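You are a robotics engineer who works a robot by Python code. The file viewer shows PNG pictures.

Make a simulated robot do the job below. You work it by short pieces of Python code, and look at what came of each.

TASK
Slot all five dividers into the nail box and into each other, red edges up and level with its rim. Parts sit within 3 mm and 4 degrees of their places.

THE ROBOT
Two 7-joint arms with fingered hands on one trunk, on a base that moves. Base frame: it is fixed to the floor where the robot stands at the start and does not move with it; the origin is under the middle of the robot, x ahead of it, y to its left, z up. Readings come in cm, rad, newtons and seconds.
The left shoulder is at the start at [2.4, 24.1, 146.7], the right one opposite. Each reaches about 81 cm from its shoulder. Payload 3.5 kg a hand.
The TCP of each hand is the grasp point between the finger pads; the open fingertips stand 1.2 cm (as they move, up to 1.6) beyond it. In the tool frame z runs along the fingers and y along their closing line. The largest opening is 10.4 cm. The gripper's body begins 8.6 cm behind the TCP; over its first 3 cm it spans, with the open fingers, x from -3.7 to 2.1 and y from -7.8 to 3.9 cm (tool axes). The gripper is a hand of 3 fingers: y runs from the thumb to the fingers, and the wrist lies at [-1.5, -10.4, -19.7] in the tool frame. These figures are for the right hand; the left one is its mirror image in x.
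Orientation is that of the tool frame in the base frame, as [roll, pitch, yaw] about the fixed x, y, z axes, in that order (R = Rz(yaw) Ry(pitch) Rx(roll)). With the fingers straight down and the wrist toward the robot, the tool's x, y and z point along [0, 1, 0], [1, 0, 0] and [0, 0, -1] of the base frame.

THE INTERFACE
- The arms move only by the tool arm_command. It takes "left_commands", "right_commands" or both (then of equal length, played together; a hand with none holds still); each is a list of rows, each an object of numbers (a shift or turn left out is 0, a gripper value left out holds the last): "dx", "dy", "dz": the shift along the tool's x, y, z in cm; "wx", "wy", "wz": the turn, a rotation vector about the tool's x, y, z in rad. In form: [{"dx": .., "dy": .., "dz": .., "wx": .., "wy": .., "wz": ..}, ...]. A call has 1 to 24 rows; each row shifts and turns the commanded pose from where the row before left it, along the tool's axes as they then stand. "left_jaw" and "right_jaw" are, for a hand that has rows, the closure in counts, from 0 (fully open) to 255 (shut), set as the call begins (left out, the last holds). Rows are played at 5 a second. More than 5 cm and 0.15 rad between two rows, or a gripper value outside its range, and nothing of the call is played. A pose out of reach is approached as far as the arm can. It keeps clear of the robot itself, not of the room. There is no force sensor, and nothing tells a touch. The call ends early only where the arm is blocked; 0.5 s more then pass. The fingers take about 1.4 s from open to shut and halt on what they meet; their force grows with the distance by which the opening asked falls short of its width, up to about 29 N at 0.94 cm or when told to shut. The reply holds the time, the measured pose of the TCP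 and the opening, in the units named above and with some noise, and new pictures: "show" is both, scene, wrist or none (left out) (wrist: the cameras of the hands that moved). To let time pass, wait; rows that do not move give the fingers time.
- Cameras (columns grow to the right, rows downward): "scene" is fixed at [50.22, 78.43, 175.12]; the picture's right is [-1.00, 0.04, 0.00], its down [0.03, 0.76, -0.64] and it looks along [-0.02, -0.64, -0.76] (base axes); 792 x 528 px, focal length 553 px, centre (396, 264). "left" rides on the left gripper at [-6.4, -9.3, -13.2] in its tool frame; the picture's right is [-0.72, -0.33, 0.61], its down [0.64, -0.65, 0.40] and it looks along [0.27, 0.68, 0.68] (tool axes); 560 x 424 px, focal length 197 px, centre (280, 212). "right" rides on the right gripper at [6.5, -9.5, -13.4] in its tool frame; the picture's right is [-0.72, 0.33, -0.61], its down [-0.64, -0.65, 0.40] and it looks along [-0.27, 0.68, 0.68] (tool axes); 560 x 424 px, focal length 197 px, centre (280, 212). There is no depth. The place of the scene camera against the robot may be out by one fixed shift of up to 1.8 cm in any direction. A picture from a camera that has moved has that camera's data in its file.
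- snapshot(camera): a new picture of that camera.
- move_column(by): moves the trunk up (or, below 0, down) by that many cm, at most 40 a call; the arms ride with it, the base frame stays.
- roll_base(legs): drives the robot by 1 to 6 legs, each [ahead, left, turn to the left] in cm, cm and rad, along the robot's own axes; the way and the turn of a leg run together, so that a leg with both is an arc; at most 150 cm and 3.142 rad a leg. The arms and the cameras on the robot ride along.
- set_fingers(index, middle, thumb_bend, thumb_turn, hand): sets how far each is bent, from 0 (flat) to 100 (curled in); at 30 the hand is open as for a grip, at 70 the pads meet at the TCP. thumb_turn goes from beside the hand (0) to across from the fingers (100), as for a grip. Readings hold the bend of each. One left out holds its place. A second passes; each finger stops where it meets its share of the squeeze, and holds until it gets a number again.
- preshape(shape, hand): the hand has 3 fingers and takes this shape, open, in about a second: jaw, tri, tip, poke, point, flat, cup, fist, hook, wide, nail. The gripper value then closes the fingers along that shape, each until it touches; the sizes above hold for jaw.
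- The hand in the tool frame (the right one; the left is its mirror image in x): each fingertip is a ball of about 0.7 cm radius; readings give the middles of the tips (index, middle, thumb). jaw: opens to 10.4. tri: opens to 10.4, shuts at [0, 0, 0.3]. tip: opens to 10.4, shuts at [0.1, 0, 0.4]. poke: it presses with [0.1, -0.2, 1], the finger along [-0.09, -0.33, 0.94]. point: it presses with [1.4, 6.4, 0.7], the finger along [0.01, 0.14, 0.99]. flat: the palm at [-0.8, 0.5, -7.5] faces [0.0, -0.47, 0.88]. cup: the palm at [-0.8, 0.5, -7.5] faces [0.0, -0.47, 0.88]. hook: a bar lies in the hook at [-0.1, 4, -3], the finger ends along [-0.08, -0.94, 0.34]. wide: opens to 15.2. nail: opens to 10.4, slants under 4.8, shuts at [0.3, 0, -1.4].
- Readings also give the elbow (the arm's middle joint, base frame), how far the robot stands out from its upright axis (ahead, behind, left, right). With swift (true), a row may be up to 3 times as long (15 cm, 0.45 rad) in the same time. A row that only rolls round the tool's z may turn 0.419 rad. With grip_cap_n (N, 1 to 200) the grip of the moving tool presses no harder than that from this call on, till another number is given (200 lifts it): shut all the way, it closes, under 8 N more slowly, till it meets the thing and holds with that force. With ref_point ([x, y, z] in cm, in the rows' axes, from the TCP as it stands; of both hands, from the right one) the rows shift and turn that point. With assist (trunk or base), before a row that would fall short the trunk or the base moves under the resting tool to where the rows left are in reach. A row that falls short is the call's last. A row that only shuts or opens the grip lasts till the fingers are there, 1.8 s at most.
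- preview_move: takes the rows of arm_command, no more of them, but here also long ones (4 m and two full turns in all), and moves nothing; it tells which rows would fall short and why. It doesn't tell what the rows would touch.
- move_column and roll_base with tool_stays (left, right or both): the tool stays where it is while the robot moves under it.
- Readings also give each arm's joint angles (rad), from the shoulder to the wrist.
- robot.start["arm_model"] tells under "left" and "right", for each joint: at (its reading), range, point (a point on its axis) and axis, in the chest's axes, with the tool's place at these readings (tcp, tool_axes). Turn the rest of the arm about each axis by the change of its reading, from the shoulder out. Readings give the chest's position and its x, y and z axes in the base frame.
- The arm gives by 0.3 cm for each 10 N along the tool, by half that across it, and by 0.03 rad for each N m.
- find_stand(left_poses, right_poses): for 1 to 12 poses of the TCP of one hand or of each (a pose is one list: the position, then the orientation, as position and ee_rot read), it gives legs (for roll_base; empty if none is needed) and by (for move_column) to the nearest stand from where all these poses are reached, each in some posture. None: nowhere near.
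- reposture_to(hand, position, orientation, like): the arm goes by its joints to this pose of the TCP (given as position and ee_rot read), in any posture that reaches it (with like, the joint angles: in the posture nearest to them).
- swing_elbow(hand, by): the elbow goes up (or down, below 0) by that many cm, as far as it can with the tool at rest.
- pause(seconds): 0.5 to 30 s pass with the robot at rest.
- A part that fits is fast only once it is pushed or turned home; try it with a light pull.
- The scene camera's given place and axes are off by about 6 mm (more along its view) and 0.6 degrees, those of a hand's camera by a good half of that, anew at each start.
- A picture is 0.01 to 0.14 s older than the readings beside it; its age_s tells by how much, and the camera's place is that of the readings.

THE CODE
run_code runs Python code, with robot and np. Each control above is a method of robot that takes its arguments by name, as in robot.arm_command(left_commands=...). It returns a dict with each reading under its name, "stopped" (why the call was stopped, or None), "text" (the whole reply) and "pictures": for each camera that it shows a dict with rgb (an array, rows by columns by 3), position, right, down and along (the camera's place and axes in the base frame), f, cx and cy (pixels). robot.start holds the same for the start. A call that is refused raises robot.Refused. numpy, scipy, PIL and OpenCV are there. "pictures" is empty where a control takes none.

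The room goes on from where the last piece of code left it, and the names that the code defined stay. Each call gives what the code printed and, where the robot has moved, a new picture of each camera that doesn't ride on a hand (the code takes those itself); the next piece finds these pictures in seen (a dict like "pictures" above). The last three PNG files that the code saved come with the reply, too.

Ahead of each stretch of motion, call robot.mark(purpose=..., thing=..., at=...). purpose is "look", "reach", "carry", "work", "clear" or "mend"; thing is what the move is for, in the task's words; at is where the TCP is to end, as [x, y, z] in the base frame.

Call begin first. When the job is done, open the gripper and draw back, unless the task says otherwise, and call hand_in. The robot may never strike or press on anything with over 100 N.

Request:
begin()

```text
The code runs in /workdir/runs/start0.
time: 0.0
left_position: [32.5, 34.52, 122.61]
left_ee_rot: [-3.139, 0.001, 1.57]
left_grip_width: 10.37
left_shape: jaw
left_bend: [30.0, 30.0, 30.0, 97.0]
left_fingertips: [[-0.67, 5.75, 0.3], [1.15, 5.94, 0.46], [0.09, -5.93, 0.16]]
left_joint angles: [-0.23, 0.92, 0.365, 2.51, 0.845, -1.56, 0.539]
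left_elbow: [0.83, 48.87, 129.12]
right_position: [53.73, -1.25, 130.13]
right_ee_rot: [-3.141, -0.001, 1.571]
right_grip_width: 10.38
right_shape: jaw
right_bend: [30.0, 30.0, 30.0, 97.0]
right_fingertips: [[0.58, 5.76, 0.3], [-1.1, 5.91, 0.33], [0.05, -5.92, 0.21]]
right_joint angles: [1.55, 0.232, -1.424, 1.506, 0.918, -1.503, 1.246]
right_elbow: [32.34, -28.23, 146.46]
trunk travel left (down, up): [-56.2, 19.2]
robot x, y, heading: [-0.02, -0.18, 0.001]
stands out: [61.4, 24.0, 56.4, 34.6]
chest position: [0.28, 0.05, 146.7]
chest axes: [[0.9999, 0.0, -0.0101], [0.0, 1.0, 0.0], [0.0101, 0.0, 0.9999]]
at 0 s; pictures: scene
```

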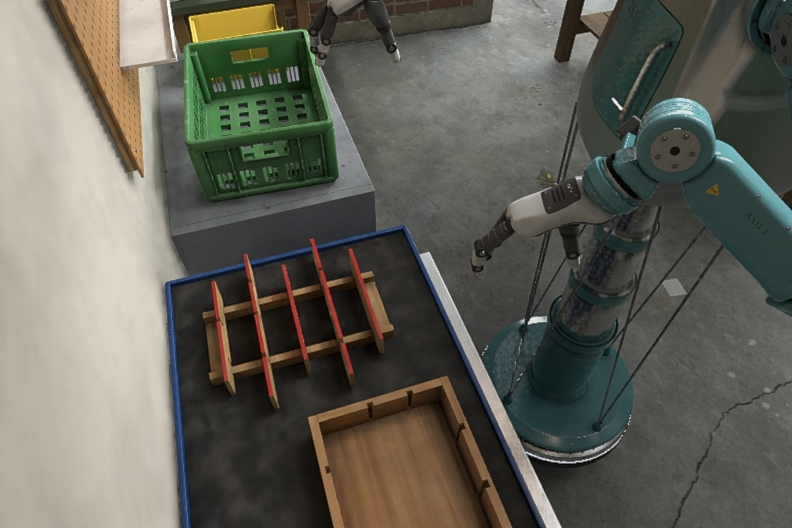

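```python
import numpy as np, cv2, json
from PIL import Image
print(robot.start.keys())
print({k:(v if k!='rgb' else v.shape) for k,v in robot.start['pictures']['scene'].items()})
print(robot.start['arm_model'])
P={}
for c in ['scene','left','right']:
    r=robot.snapshot(camera=c)
    p=r['pictures'][c]; P[c]=p
    print(c,{k:(v if k!='rgb' else v.shape) for k,v in p.items()})
    im=Image.fromarray(p['rgb']); im=im.resize((im.width*2,im.height*2),Image.LANCZOS); im.save(c+'.png')
print(r['text'])
```

```text
dict_keys(['stopped', 'text', 'time', 'left_position', 'left_ee_rot', 'left_grip_width', 'left_shape', 'left_bend', 'left_fingertips', 'left_joint angles', 'left_elbow', 'right_position', 'right_ee_rot', 'right_grip_width', 'right_shape', 'right_bend', 'right_fingertips', 'right_joint angles', 'right_elbow', 'trunk travel left (down, up)', 'robot x, y, heading', 'stands out', 'chest position', 'chest axes', 'pictures', 'arm_model'])
{'position': array([ 50.22,  78.43, 175.12]), 'right': array([-0.9993,  0.0375,  0.    ]), 'down': array([ 0.0286,  0.7639, -0.6447]), 'along': array([-0.0242, -0.6443, -0.7644]), 'f': 553.3, 'cx': 396.0, 'cy': 264.0, 'age_s': 0.065, 'rgb': (528, 792, 3)}
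{'left': {'at': [-0.22986, 0.91979, 0.36512, 2.50996, 0.84456, -1.5598, 0.54018], 'range': [[-1.15192, 2.96706], [-0.40143, 2.56563], [-2.56563, 2.56563], [0.03491, 2.51327], [-2.86234, 2.86234], [-2.00713, 2.00713], [-3.00197, 3.00197]], 'point': [[2.0, 17.35, 0.0], [2.0, 24.05, 0.0], [0.75, 31.25, -5.34], [0.63, 48.66, -17.61], [8.78, 45.93, -13.89], [21.77, 36.2, -4.16], [25.12, 36.19, -8.52]], 'axis': [[0.0, -1.0, 0.0], [0.9737, 0.0, -0.2279], [0.1381, -0.7955, 0.5901], [0.1784, -0.566, -0.8048], [-0.6866, 0.5142, -0.5139], [-0.4085, -0.8576, -0.3124], [-0.6089, 0.0011, 0.7932]], 'slides': [False, False, False, False, False, False, False], 'tcp': [32.39, 34.67, -23.79], 'tool_axes': [[0.0006, 1.0, -0.0009], [1.0, -0.0006, 0.0089], [0.0089, -0.0009, -1.0]]}, 'right': {'at': [1.5495, 0.23283, -1.42401, 1.50639, 0.91804, -1.50343, 1.24686], 'range': [[-1.15192, 2.96706], [-0.40143, 2.56563], [-2.56563, 2.56563], [0.03491, 2.51327], [-2.86234, 2.86234], [-2.00713, 2.00713], [-3.00197, 3.00197]], 'point': [[2.0, -17.35, 0.0], [2.0, -24.05, 0.0], [10.8, -26.14, -0.19], [32.0, -28.24, -0.22], [37.36, -20.66, 0.94], [42.92, -2.76, 3.59], [46.27, -2.76, -0.77]], 'axis': [[0.0, -1.0, 0.0], [-0.0212, 0.0, -0.9998], [0.9728, -0.2307, -0.0207], [-0.0127, -0.1424, 0.9897], [0.2934, 0.9457, 0.1398], [0.7516, -0.3186, 0.5776], [0.6092, -0.0005, -0.793]], 'slides': [False, False, False, False, False, False, False], 'tcp': [53.54, -1.26, -16.04], 'tool_axes': [[0.0005, 1.0, -0.0003], [1.0, -0.0005, 0.0092], [0.0092, -0.0003, -1.0]]}}
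scene {'position': array([ 50.22,  78.43, 175.12]), 'right': array([-0.9993,  0.0375,  0.    ]), 'down': array([ 0.0286,  0.7639, -0.6447]), 'along': array([-0.0242, -0.6443, -0.7644]), 'f': 553.3, 'cx': 396.0, 'cy': 264.0, 'age_s': 0.065, 'rgb': (528, 792, 3)}
left {'position': array([ 23.02,  28.21, 135.89]), 'right': array([-0.3265, -0.7196, -0.6128]), 'down': array([-0.6528,  0.6406, -0.4043]), 'along': array([ 0.6836,  0.268 , -0.6789]), 'f': 197.0, 'cx': 280.0, 'cy': 212.0, 'age_s': 0.043, 'rgb': (424, 560, 3)}
right {'position': array([ 44.41,   5.41, 143.68]), 'right': array([ 0.3266, -0.7192,  0.6132]), 'down': array([-0.6527, -0.6408, -0.4041]), 'along': array([ 0.6836, -0.2682, -0.6788]), 'f': 197.0, 'cx': 280.0, 'cy': 212.0, 'age_s': 0.028, 'rgb': (424, 560, 3)}
taken
at 0 s; pictures: scene.png, left.png, right.png
```

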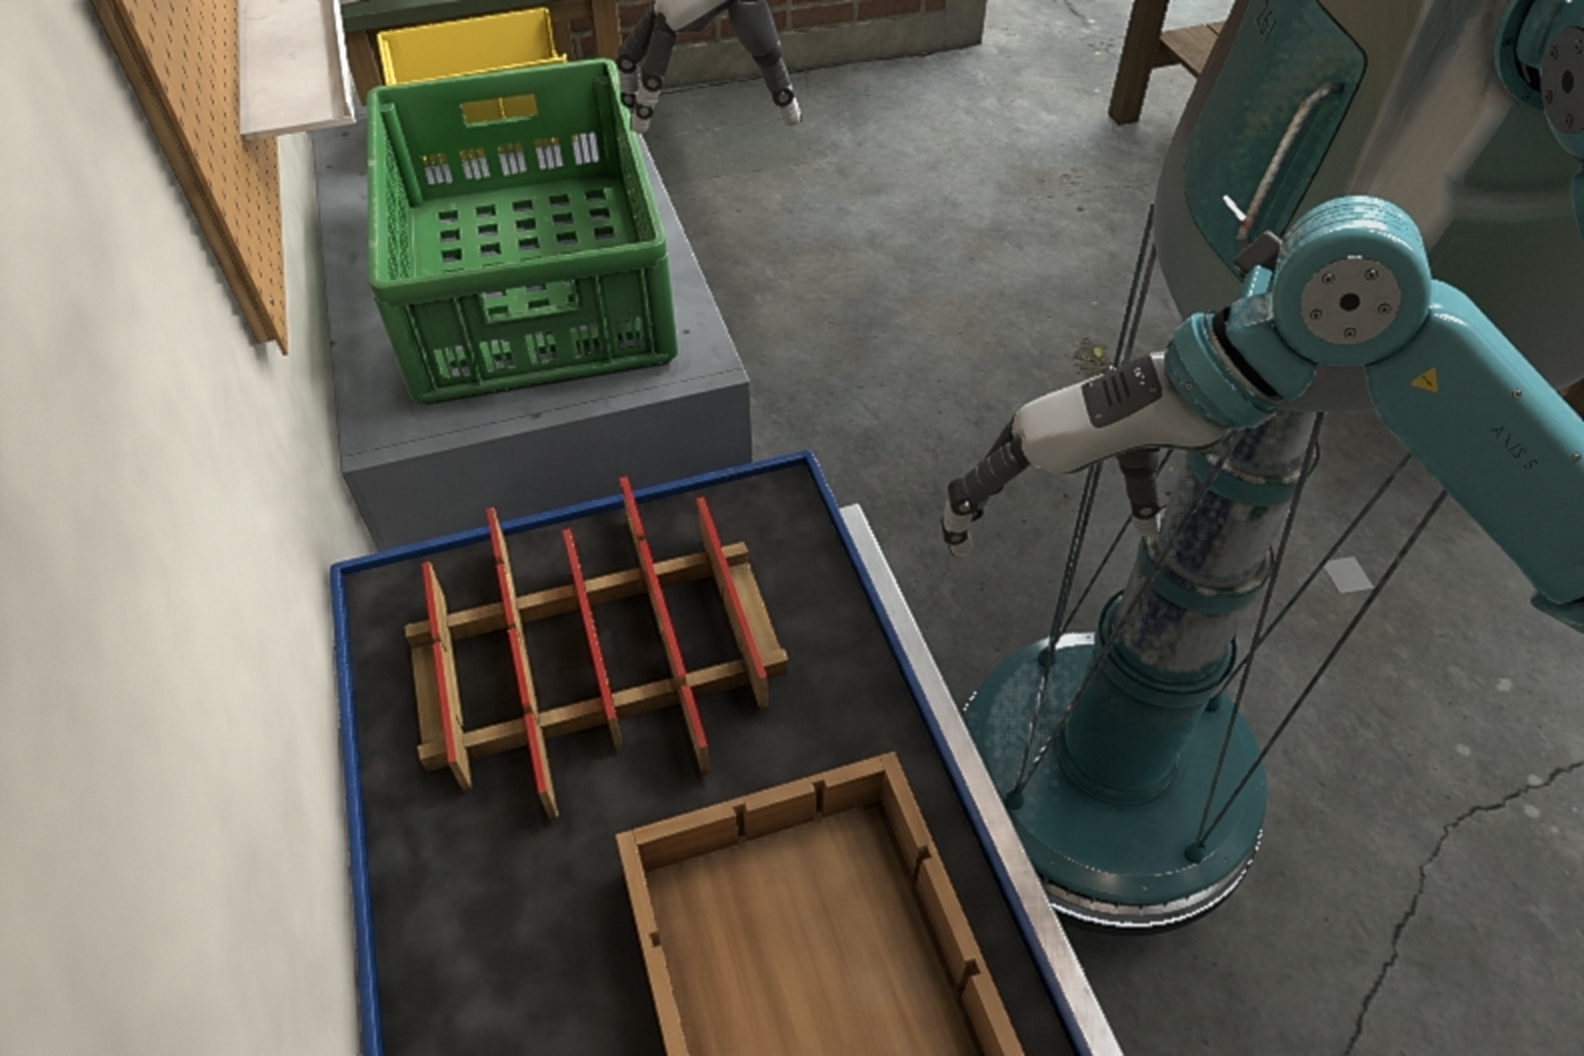

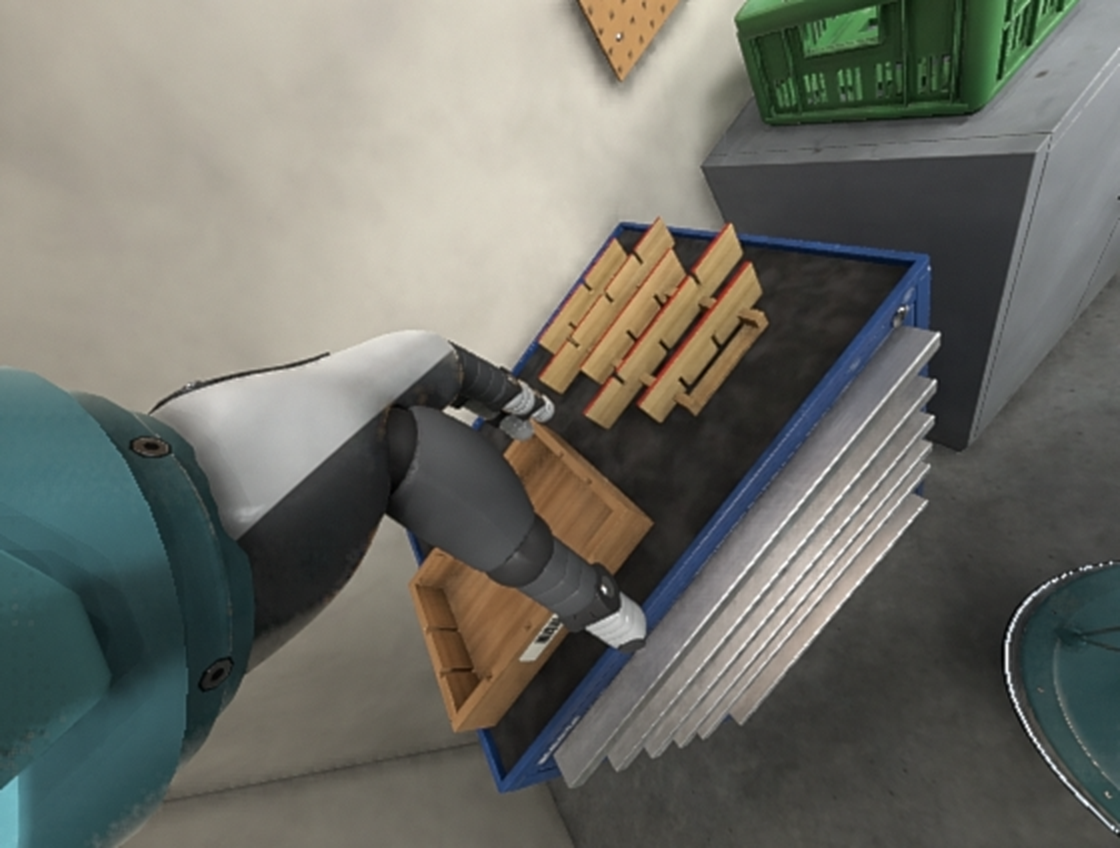

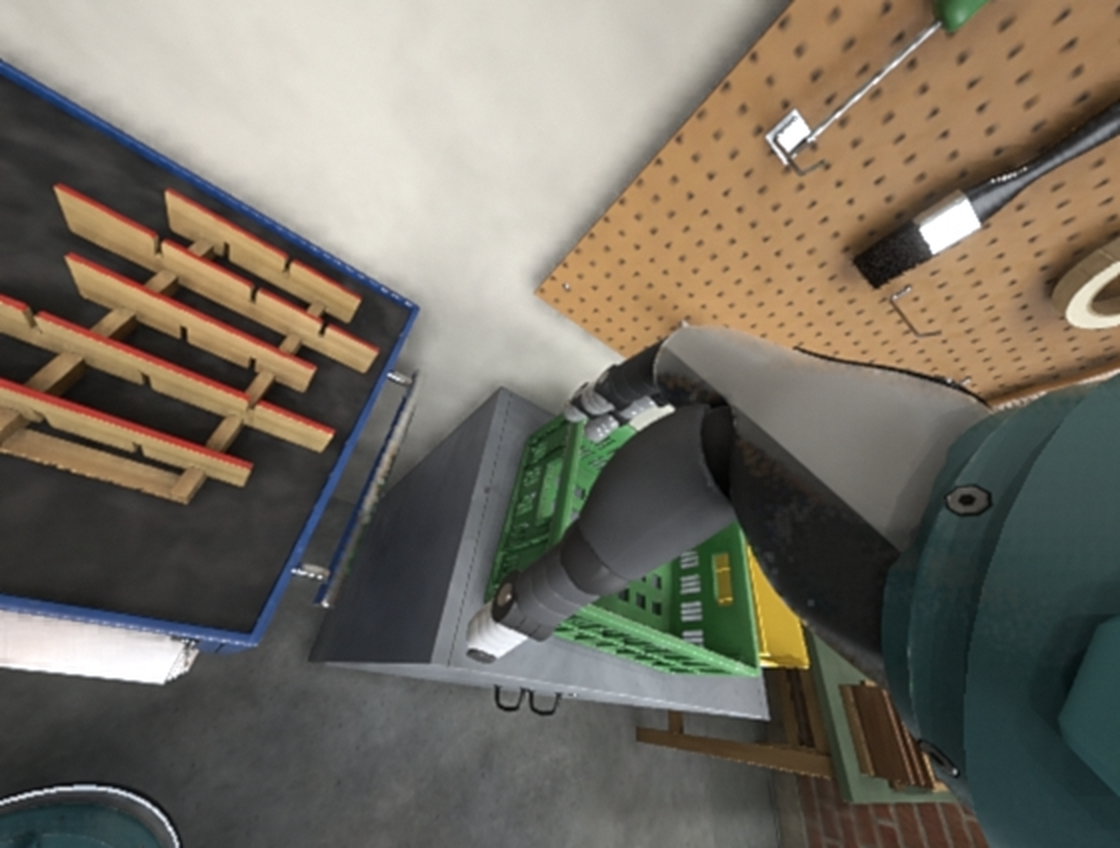

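```python
def crop(p,box,s,name,grid=False):
    rgb=p['rgb'] if isinstance(p,dict) else p
    x0,y0,x1,y1=box
    im=Image.fromarray(rgb).crop(box).resize(((x1-x0)*s,(y1-y0)*s),Image.BICUBIC)
    a=np.array(im)
    if grid:
        for x in range((x0+9)//10*10,x1,10):
            X=int((x-x0+0.5)*s); cv2.line(a,(X,0),(X,8),(0,255,255),1); 
            if x%20==0: cv2.putText(a,str(x),(X-12,20),0,0.4,(0,255,255),1)
        for y in range((y0+9)//10*10,y1,10):
            Y=int((y-y0+0.5)*s); cv2.line(a,(0,Y),(8,Y),(0,255,255),1)
            if y%20==0: cv2.putText(a,str(y),(10,Y+4),0,0.4,(0,255,255),1)
    Image.fromarray(a).save(name)
def avg(c,n=8):
    ps=[robot.snapshot(camera=c)['pictures'][c] for i in range(n)]
    p=dict(ps[-1]); p['rgb']=np.clip(np.mean([q['rgb'].astype(float) for q in ps],0)+0.5,0,255).astype(np.uint8)
    for k in ['position','right','down','along']: p[k]=np.mean([q[k] for q in ps],0)
    return p
P0={c:avg(c) for c in ['scene','left','right']}
crop(P0['scene'],(190,225,410,420),6,'a.png',True)
crop(P0['left'],(255,95,395,225),9,'b.png',True)
crop(P0['right'],(0,80,220,270),6,'c.png',True)
```

```text
at 0 s; pictures: a.png, b.png, c.png
```

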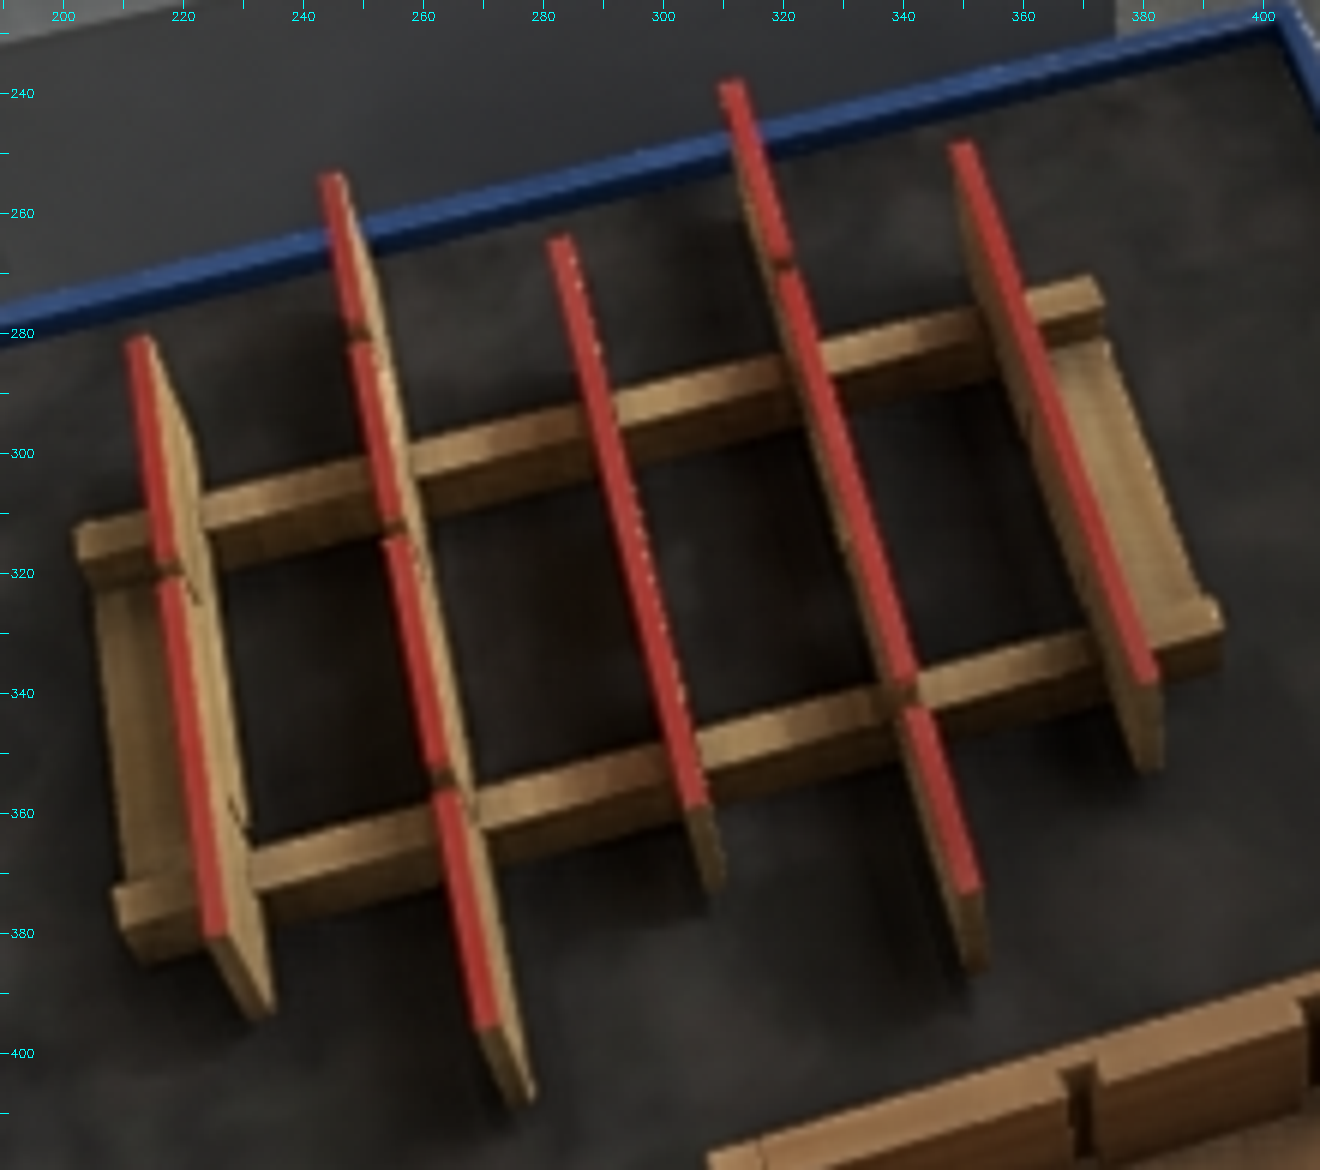

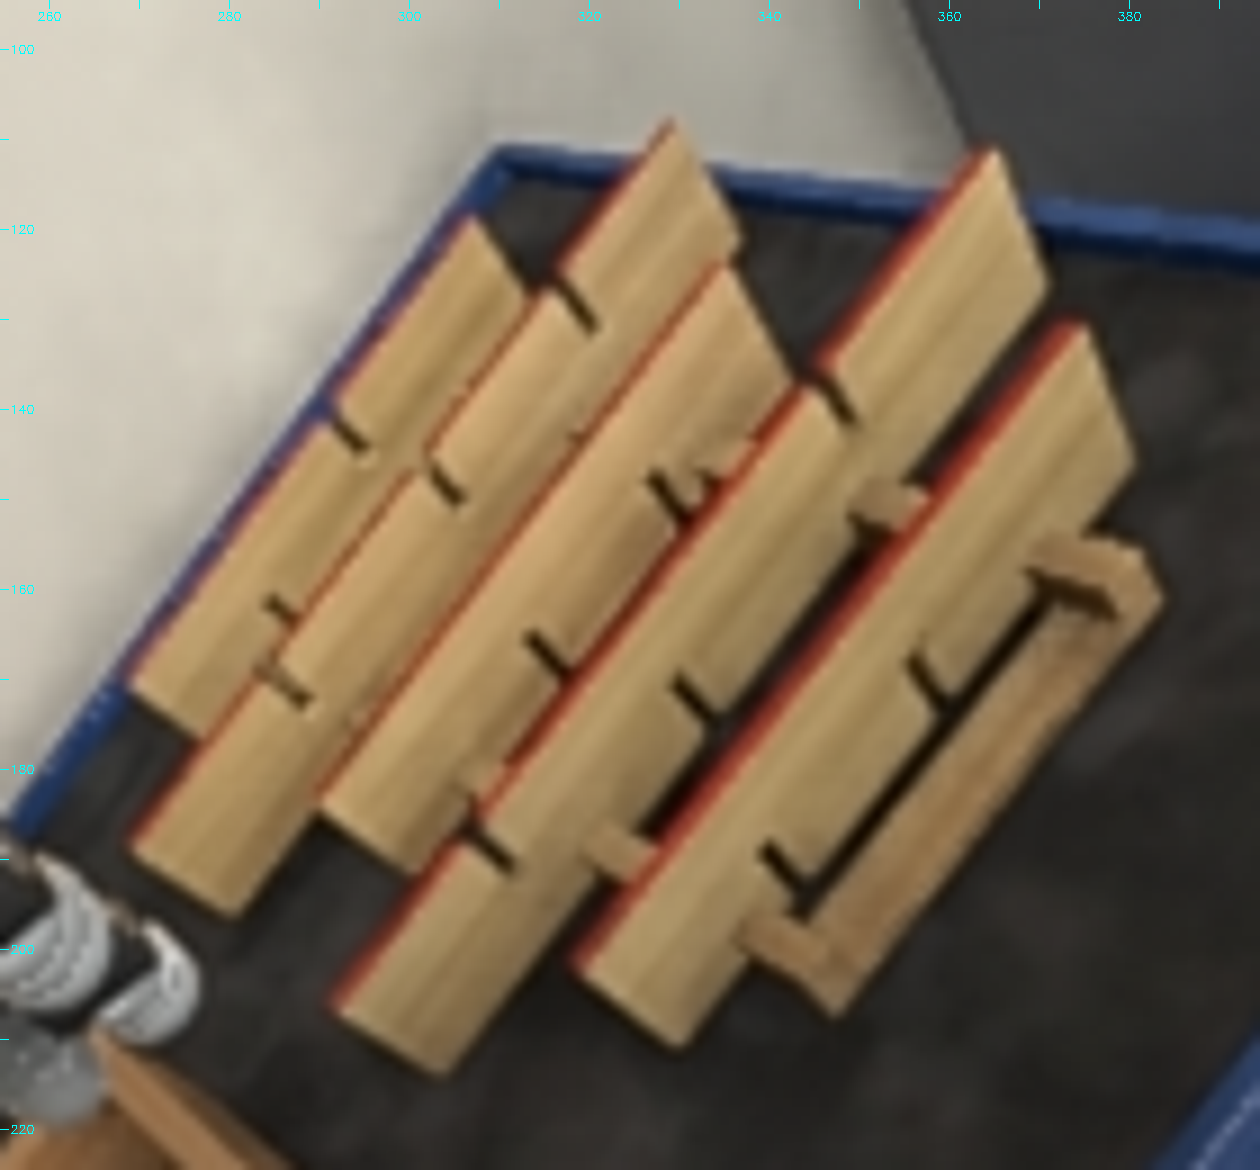

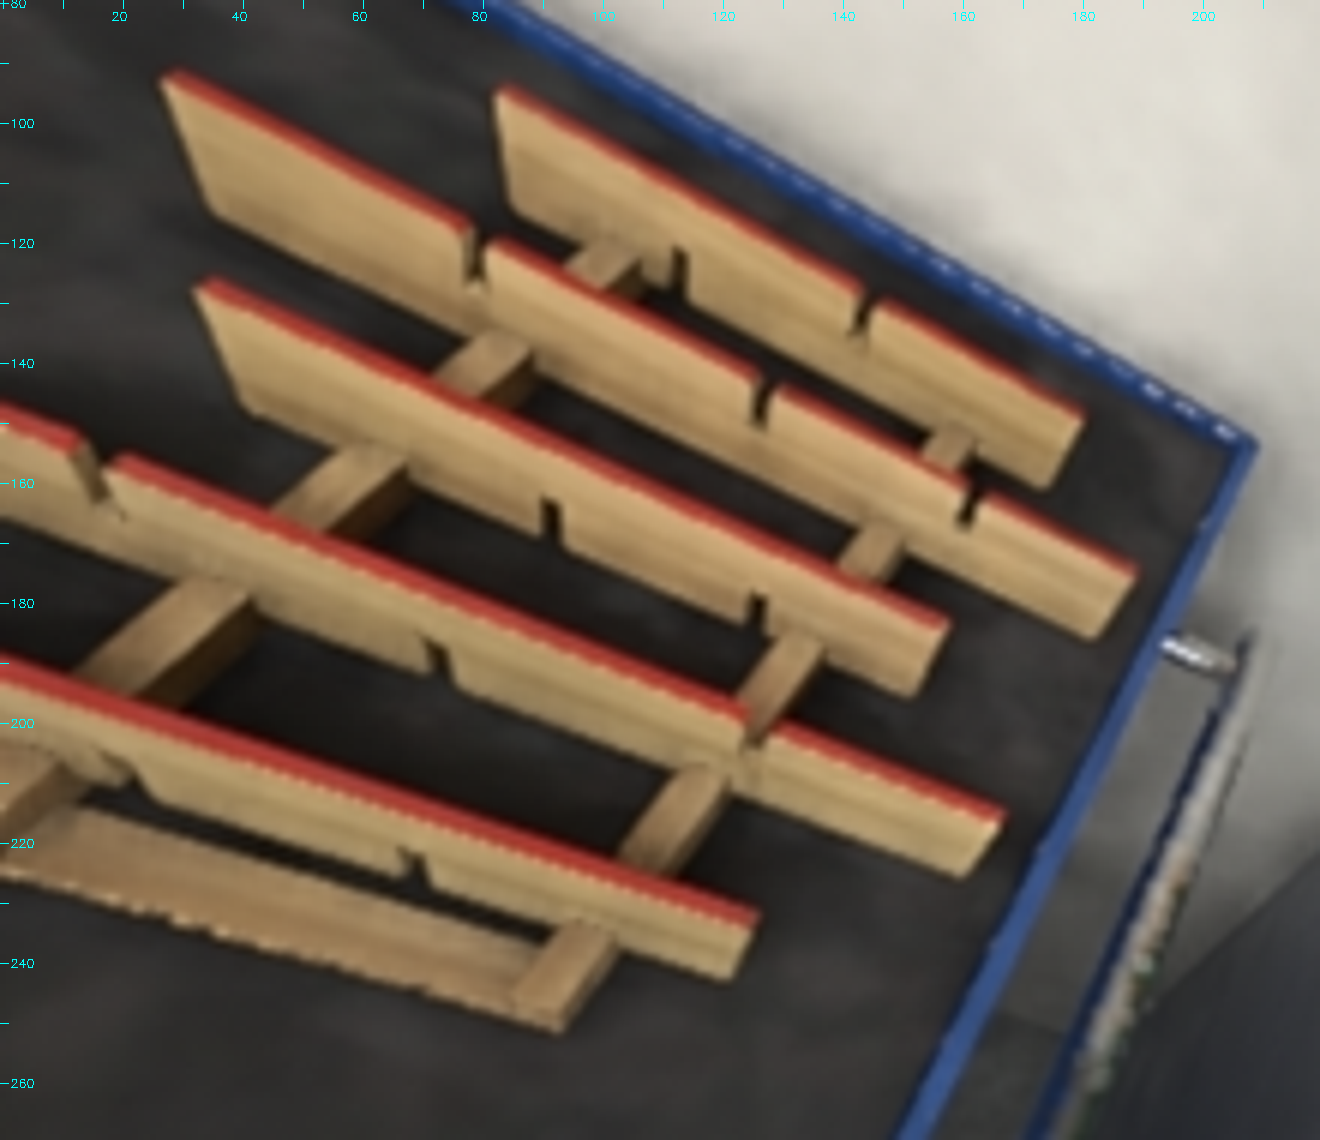

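```python
crop(P0['scene'],(295,365,525,528),6,'a.png',True)
crop(P0['left'],(195,200,340,375),7,'b.png',True)
def ray(p,uv):
    d=np.array(p['along'])+np.array(p['right'])*(uv[0]-p['cx'])/p['f']+np.array(p['down'])*(uv[1]-p['cy'])/p['f']
    return np.array(p['position'],float),d/np.linalg.norm(d)
def tri(obs):
    A=np.zeros((3,3));b=np.zeros(3)
    for p,uv in obs:
        o,d=ray(p,uv);M=np.eye(3)-np.outer(d,d);A+=M;b+=M@o
    X=np.linalg.solve(A,b)
    return X,[round(float(np.linalg.norm(np.cross(X-ray(p,uv)[0],ray(p,uv)[1]))),2) for p,uv in obs]
def proj(p,X):
    X=np.asarray(X,float)-np.array(p['position'])
    z=X@np.array(p['along'])
    return np.stack([p['cx']+p['f']*(X@np.array(p['right']))/z,p['cy']+p['f']*(X@np.array(p['down']))/z],-1)
def onz(p,uv,z):
    o,d=ray(p,uv);return o+d*(z-o[2])/d[2]
S,L,R=P0['scene'],P0['left'],P0['right']
def cs(x,y): return (190+x/6,225+y/6)
def cl(x,y): return (255+x/9,95+y/9)
def cr(x,y): return (0+x/6,80+y/6)
pts={'D1-':[(S,cs(961,143)),(L,cl(1075,318)),(R,cr(757,917))],
'D1+':[(S,cs(1147,680)),(L,cl(577,960))],
'D2-':[(S,cs(731,82)),(L,cl(990,146)),(R,cr(1003,816))],
'D2+':[(S,cs(971,891)),(L,cl(332,1003))],
'D3-':[(S,cs(558,237)),(L,cl(724,260)),(R,cr(948,621))],
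'D3+':[(S,cs(697,806)),(L,cl(316,806)),(R,cr(202,283))],
'D4-':[(S,cs(330,175)),(L,cl(672,120)),(R,cr(1137,569))],
'D4+':[(S,cs(487,1025)),(L,cl(128,846)),(R,cr(170,74))],
'D5-':[(S,cs(137,337)),(L,cl(468,214)),(R,cr(1084,415))],
'D5+':[(S,cs(214,933)),(L,cl(127,682)),(R,cr(501,88))]}
np.set_printoptions(precision=2,suppress=True,linewidth=150)
for k,o in pts.items(): print(k,*tri(o))
```

```text
D1- [ 56.33  13.47 102.36] [0.5, 0.44, 0.54]
D1+ [ 50.81  32.15 102.65] [0.07, 0.07]
D2- [ 63.13  10.86 102.42] [0.43, 0.47, 0.52]
D2+ [ 55.24  38.02 102.56] [0.06, 0.06]
D3- [ 67.65  16.71 102.37] [0.37, 0.46, 0.52]
D3+ [ 62.34  35.27 102.06] [0.23, 0.3, 0.33]
D4- [ 74.46  14.16 102.44] [0.37, 0.53, 0.53]
D4+ [ 66.88  41.09 102.15] [0.15, 0.23, 0.23]
D5- [ 78.92  19.94 102.41] [0.27, 0.44, 0.4]
D5+ [ 73.77  38.43 102.1 ] [0.17, 0.3, 0.24]
at 0 s; pictures: a.png, b.png
```

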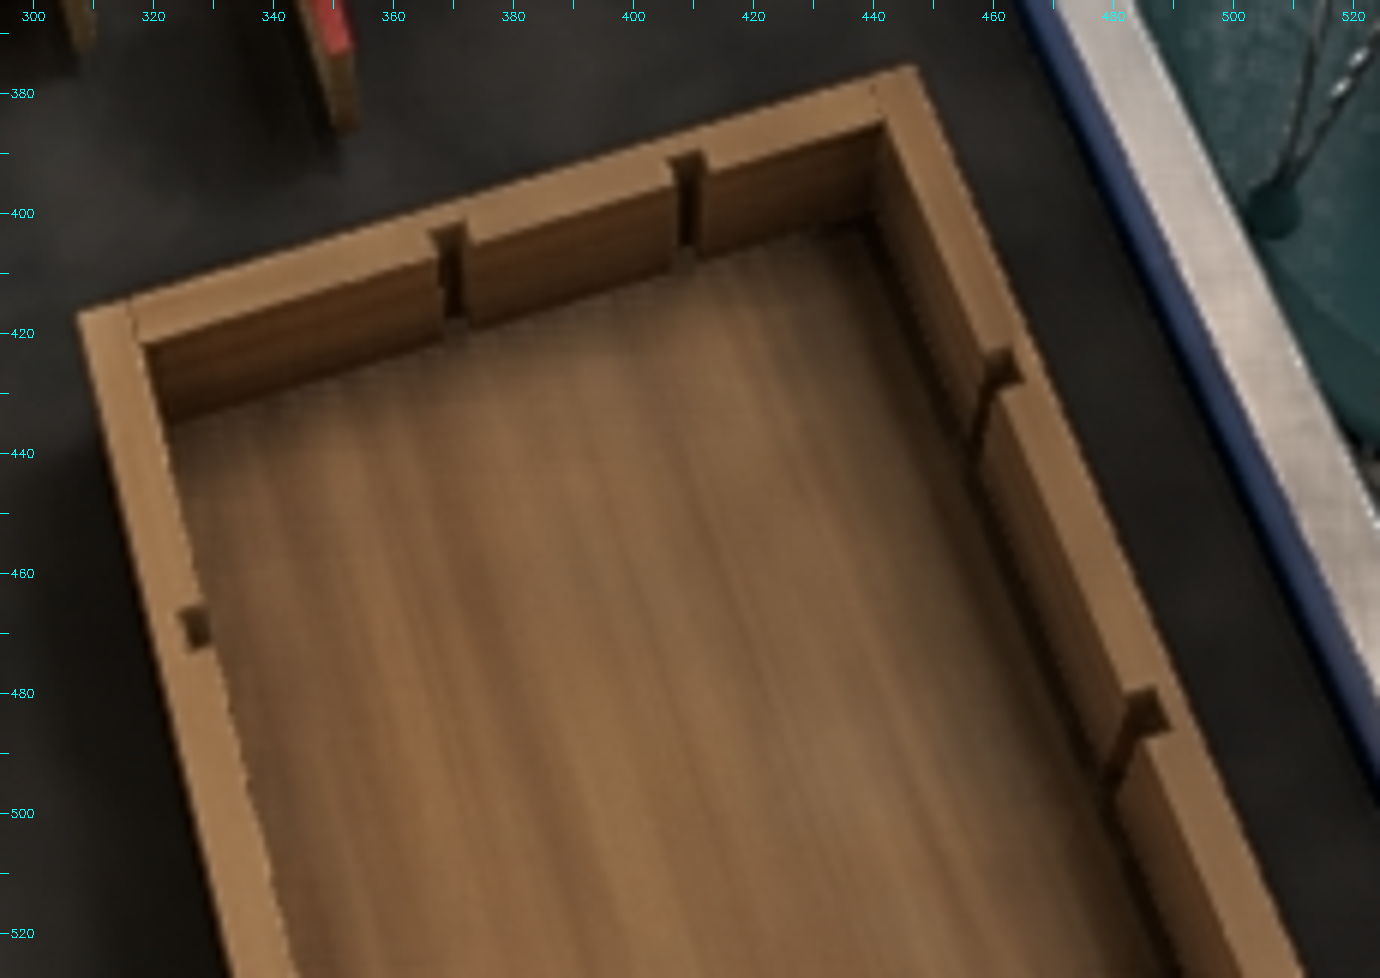

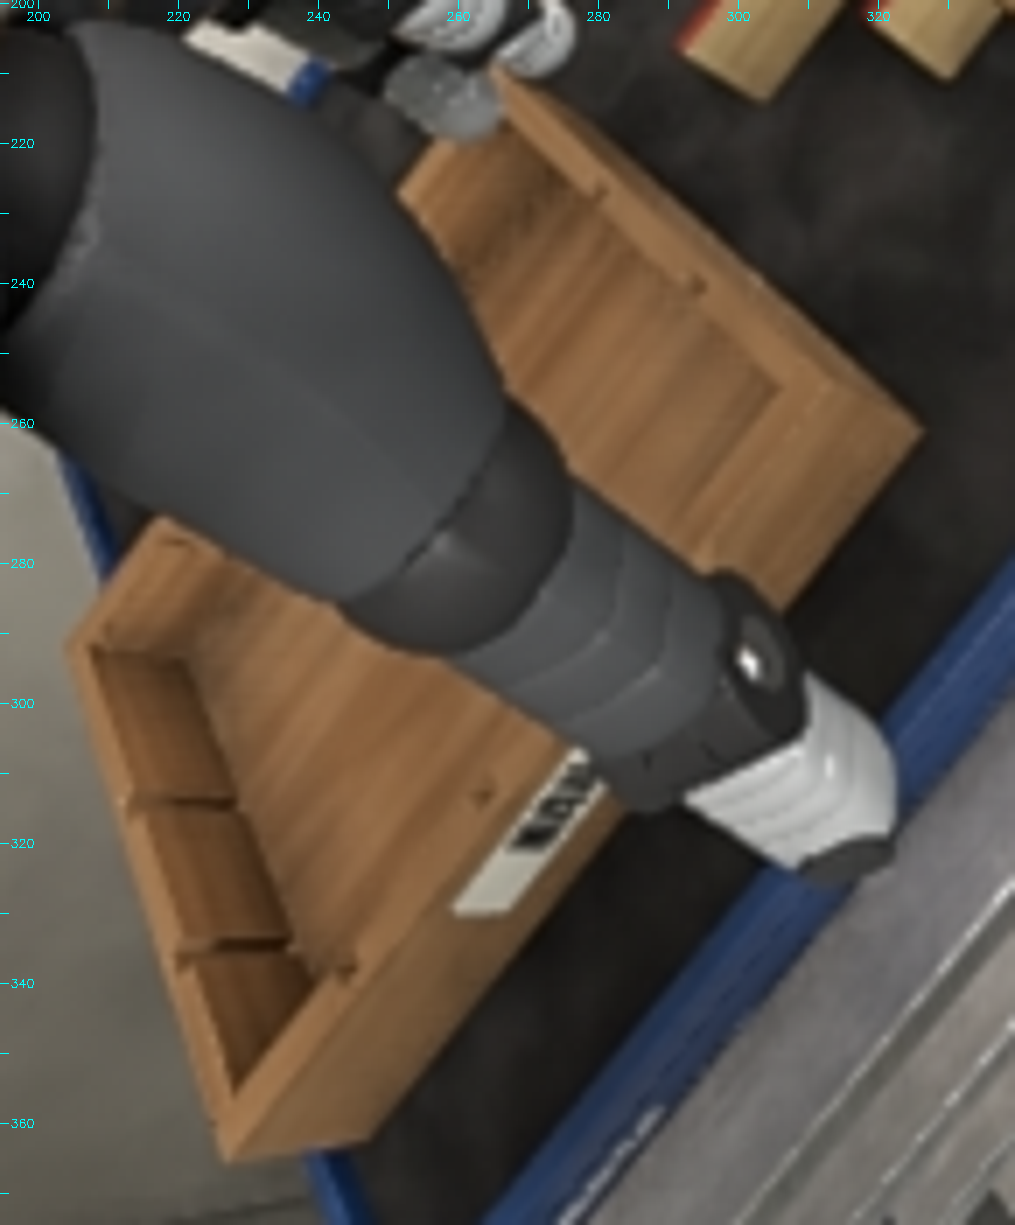

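```python
def bs(x,y): return (295+x/6,365+y/6)
def bl(x,y): return (195+x/7,200+y/7)
b={'near- top':[(S,bs(914,66)),(L,bl(834,380))],
'far- top':[(S,bs(77,315)),(L,bl(495,66))],
'near- inner':[(S,bs(885,122)),(L,bl(778,388))],
'g1':[(S,bs(686,165)),(L,bl(697,285))],
'g2':[(S,bs(449,238)),(L,bl(599,192))],
'gn2':[(S,bs(1146,712)),(L,bl(484,794))],
}
for k,o in b.items(): print(k,*tri(o))
for z in [101.5,102.]:
    print(z)
    for n,uv in [('near+',bl(226,1163)),('far+',bl(66,642)),('near-',bl(834,380)),('far-',bl(495,66)),('g1+',bl(190,957)),('g2+',bl(135,808)),('gn3',bl(345,970)),('gn2',bl(484,794))]:
        print(n,onz(L,uv,z))
    for n,uv in [('near-',bs(914,66)),('far-',bs(77,315)),('g1',bs(686,165)),('g2',bs(449,238)),('gn1',bs(1003,368)),('gn2',bs(1146,712)),('gf1',bs(195,626))]:
        print('S',n,onz(S,uv,z))
# notches on the dividers via plane intersection
def onplane(p,uv,A,B):
    o,d=ray(p,uv);u=(B-A);u[2]=0;u/=np.linalg.norm(u);n=np.array([u[1],-u[0],0])
    X=o+d*((A-o)@n)/(d@n);return round((X-A)@u,2),round(X[2],2)
for n,fs in {'D1':[(1075,318),(577,960),(1138,465),(683,1050),(915,660),(768,850),(945,705),(803,888)],'D2':[(990,146),(332,1003),(1052,288),(443,1078),(815,372),(850,418),(678,682),(712,720),(470,832),(512,868)],'D3':[(724,260),(316,806),(653,482),(530,638)],'D4':[(672,120),(128,846),(742,240),(232,920),(552,280),(594,326),(422,462),(460,502),(265,672),(307,703)],'D5':[(468,214),(127,682),(328,413),(365,450),(268,603)]}.items():
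    A=tri(pts[n+'-'])[0];B=tri(pts[n+'+'])[0]
    print(n,np.linalg.norm(B-A),np.degrees(np.arctan2(-(B-A)[0],(B-A)[1])),[onplane(L,cl(*f),A,B) for f in fs])
```

```text
near- top [ 41.37  38.98 102.75] [0.18, 0.18]
far- top [ 61.17  44.74 102.45] [0.1, 0.1]
near- inner [ 42.2   40.51 102.82] [0.16, 0.16]
g1 [ 46.97  41.37 102.54] [0.08, 0.08]
g2 [ 52.61  43.05 102.48] [0.03, 0.03]
gn2 [ 37.84  54.49 102.4 ] [0.14, 0.14]
101.5
near+ [ 33.78  68.   101.5 ]
far+ [ 53.86  73.69 101.5 ]
near- [ 42.22  39.29 101.5 ]
far- [ 62.14  45.25 101.5 ]
g1+ [ 39.7   68.52 101.5 ]
g2+ [ 45.54  70.49 101.5 ]
gn3 [ 36.46  61.87 101.5 ]
gn2 [ 38.36  55.13 101.5 ]
S near- [ 41.08  38.43 101.5 ]
S far- [ 61.38  44.22 101.5 ]
S g1 [ 46.87  40.9  101.5 ]
S g2 [ 52.63  42.59 101.5 ]
S gn1 [ 39.77  46.34 101.5 ]
S gn2 [ 37.57  54.26 101.5 ]
S gf1 [ 58.3   51.62 101.5 ]
102.0
near+ [ 33.63  67.42 102.  ]
far+ [ 53.41  73.03 102.  ]
near- [ 41.95  39.12 102.  ]
far- [ 61.58  45.01 102.  ]
g1+ [ 39.46  67.94 102.  ]
g2+ [ 45.22  69.88 102.  ]
gn3 [ 36.26  61.38 102.  ]
gn2 [ 38.14  54.74 102.  ]
S near- [ 41.14  38.7  102.  ]
S far- [ 61.3   44.45 102.  ]
S g1 [ 46.89  41.16 102.  ]
S g2 [ 52.61  42.84 102.  ]
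S gn1 [ 39.84  46.55 102.  ]
S gn2 [ 37.65  54.43 102.  ]
S gf1 [ 58.24  51.81 102.  ]
D1 19.484012898570295 16.458808373862357 [(np.float64(0.52), np.float64(102.42)), (np.float64(19.43), np.float64(102.71)), (np.float64(0.48), np.float64(96.9)), (np.float64(19.29), np.float64(97.09)), (np.float64(8.28), np.float64(99.34)), (np.float64(14.17), np.float64(99.39)), (np.float64(8.24), np.float64(97.2)), (np.float64(14.11), np.float64(97.25))]
D2 28.27723532767179 16.198925421038652 [(np.float64(0.49), np.float64(102.31)), (np.float64(28.23), np.float64(102.61)), (np.float64(0.44), np.float64(97.02)), (np.float64(28.06), np.float64(97.21)), (np.float64(7.65), np.float64(102.43)), (np.float64(7.45), np.float64(100.33)), (np.float64(15.54), np.float64(99.43)), (np.float64(15.47), np.float64(97.36)), (np.float64(22.41), np.float64(102.35)), (np.float64(22.34), np.float64(100.22))]
D3 19.30873965972462 15.95222737481423 [(np.float64(0.38), np.float64(102.11)), (np.float64(19.6), np.float64(102.02)), (np.float64(5.81), np.float64(99.11)), (np.float64(11.65), np.float64(99.27))]
D4 27.979572199620765 15.718239922792126 [(np.float64(0.46), np.float64(102.18)), (np.float64(28.21), np.float64(102.2)), (np.float64(0.45), np.float64(97.03)), (np.float64(28.12), np.float64(96.88)), (np.float64(6.41), np.float64(102.19)), (np.float64(6.14), np.float64(99.79)), (np.float64(13.13), np.float64(101.99)), (np.float64(13.04), np.float64(99.84)), (np.float64(21.23), np.float64(101.99)), (np.float64(21.05), np.float64(99.9))]
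D5 19.199798480035543 15.567725199484697 [(np.float64(0.41), np.float64(102.24)), (np.float64(19.49), np.float64(102.01)), (np.float64(8.27), np.float64(101.99)), (np.float64(8.16), np.float64(99.88)), (np.float64(14.24), np.float64(99.3))]
at 0 s; pictures: none, as the robot has not moved
```

```python
from scipy.spatial.transform import Rotation as Rot
th=np.radians(16); U=np.array([np.cos(th),np.sin(th),0]); V=np.array([-np.sin(th),np.cos(th),0]); Z=np.array([0,0,1.]); O=np.array([41.3,38.9,0])
def uv(X): X=np.asarray(X)-O; return np.array([X@U,X@V,X[2]])
def xy(u,v,z): return O+u*U+v*V+z*Z
print('cart far- corner',uv(tri([(S,(167,284)),(L,(310,111.5)),(R,(208.5,153))])[0]))
print('cart near- corner',uv(tri([(S,(405,226.5)),(L,(464,128)),(R,(128,322))])[0]))
print('handle -',uv(tri([(S,(429,252.5)),(L,(470,166))])[0]))
print('cart near+',uv(onz(L,(251,395),97)))
print('handle +',uv(onz(L,(285,393),90)))
print('floor side wall',uv(onz(L,(274,391),0)),uv(onz(L,(288,423),0)))
print('pegboard corner',uv(tri([(S,(143,176)),(L,(311,40)),(R,(268,146))])[0]))
print('cabinet',uv(tri([(S,(375,191)),(L,(519,76)),(R,(216,331))])[0]), uv(onz(L,(484,225),0)))
print('crate', uv(onz(S,(331,122),115)))
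AM=robot.start['arm_model']
def fk(side,q,allpts=False):
    m=AM[side];Rm=np.eye(3);t=np.zeros(3);ps=[];ax=[]
    for i in range(7):
        a=np.array(m['axis'][i]);a=a/np.linalg.norm(a);p=np.array(m['point'][i])
        ps.append(Rm@p+t);ax.append(Rm@a)
        r=Rot.from_rotvec(a*(q[i]-m['at'][i])).as_matrix()
        t=Rm@(p-r@p)+t;Rm=Rm@r
    X=Rm@np.array(m['tcp'])+t;T=Rm@np.array(m['tool_axes']).T
    return (X,T,np.array(ps),np.array(ax)) if allpts else (X,T)
print(fk('right',AM['right']['at']))
def toolR(yaw):  # yaw of tool y axis in the base frame
    y=np.array([np.cos(yaw),np.sin(yaw),0]);z=np.array([0,0,-1.]);return np.stack([np.cross(y,z),y,z],1)
def pose(X,yaw): return list(map(float,X))+list(map(float,Rot.from_matrix(toolR(yaw)).as_euler('xyz')))
picks={k:(tri(pts[k+'-'])[0]+tri(pts[k+'+'])[0])/2 for k in ['D1','D2','D3','D4','D5']}
for k in picks: print(k,picks[k],uv(picks[k]))
pk=[pose(np.r_[picks[k][:2],101.5],th) for k in ['D1','D4','D5']]
pl=[pose(xy(6.1,14.6,101.5),th+np.pi),pose(xy(12,14.6,101.5),th),pose(xy(9,16.1,101.5),th+np.pi/2),pose(xy(9,23,101.5),th+np.pi/2),pose(xy(9,7.9,101.5),th-np.pi/2)]
print(robot.find_stand(right_poses=pk+pl)['text'])
print(robot.find_stand(left_poses=pk+pl)['text'])
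```

```text
cart far- corner [ 39.44 -34.68  97.68]
cart near- corner [ -4.96 -35.46  97.3 ]
handle - [ -8.58 -29.55  94.87]
cart near+ [-4.89 30.94 97.  ]
handle + [-7.44 28.56 90.  ]
floor side wall [ 24.03 101.95   0.  ] [  6.64 101.99   0.  ]
pegboard corner [ 38.13 -46.15 112.69]
cabinet [ -4.02 -53.88  90.76] [ -3.2  -56.08   0.  ]
crate [  4.38 -48.34 115.  ]
(array([ 53.54,  -1.26, -16.04]), array([[ 0.  ,  1.  ,  0.01],
       [ 1.  , -0.  , -0.  ],
       [-0.  ,  0.01, -1.  ]]))
D1 [ 53.57  22.81 102.51] [  7.36 -18.85 102.51]
D2 [ 59.19  24.44 102.49] [ 13.21 -18.83 102.49]
D3 [ 64.99  25.99 102.21] [ 19.22 -18.94 102.21]
D4 [ 70.67  27.62 102.3 ] [ 25.13 -18.94 102.3 ]
D5 [ 76.35  29.19 102.26] [ 31.01 -19.   102.26]
legs: [[7.5, 37.5, 0.0], [0.0, 0.0, 1.047]]
by: 0.0
legs: [[15.0, 0.0, 0.0]]
by: -20.0
at 0 s; pictures: scene
```

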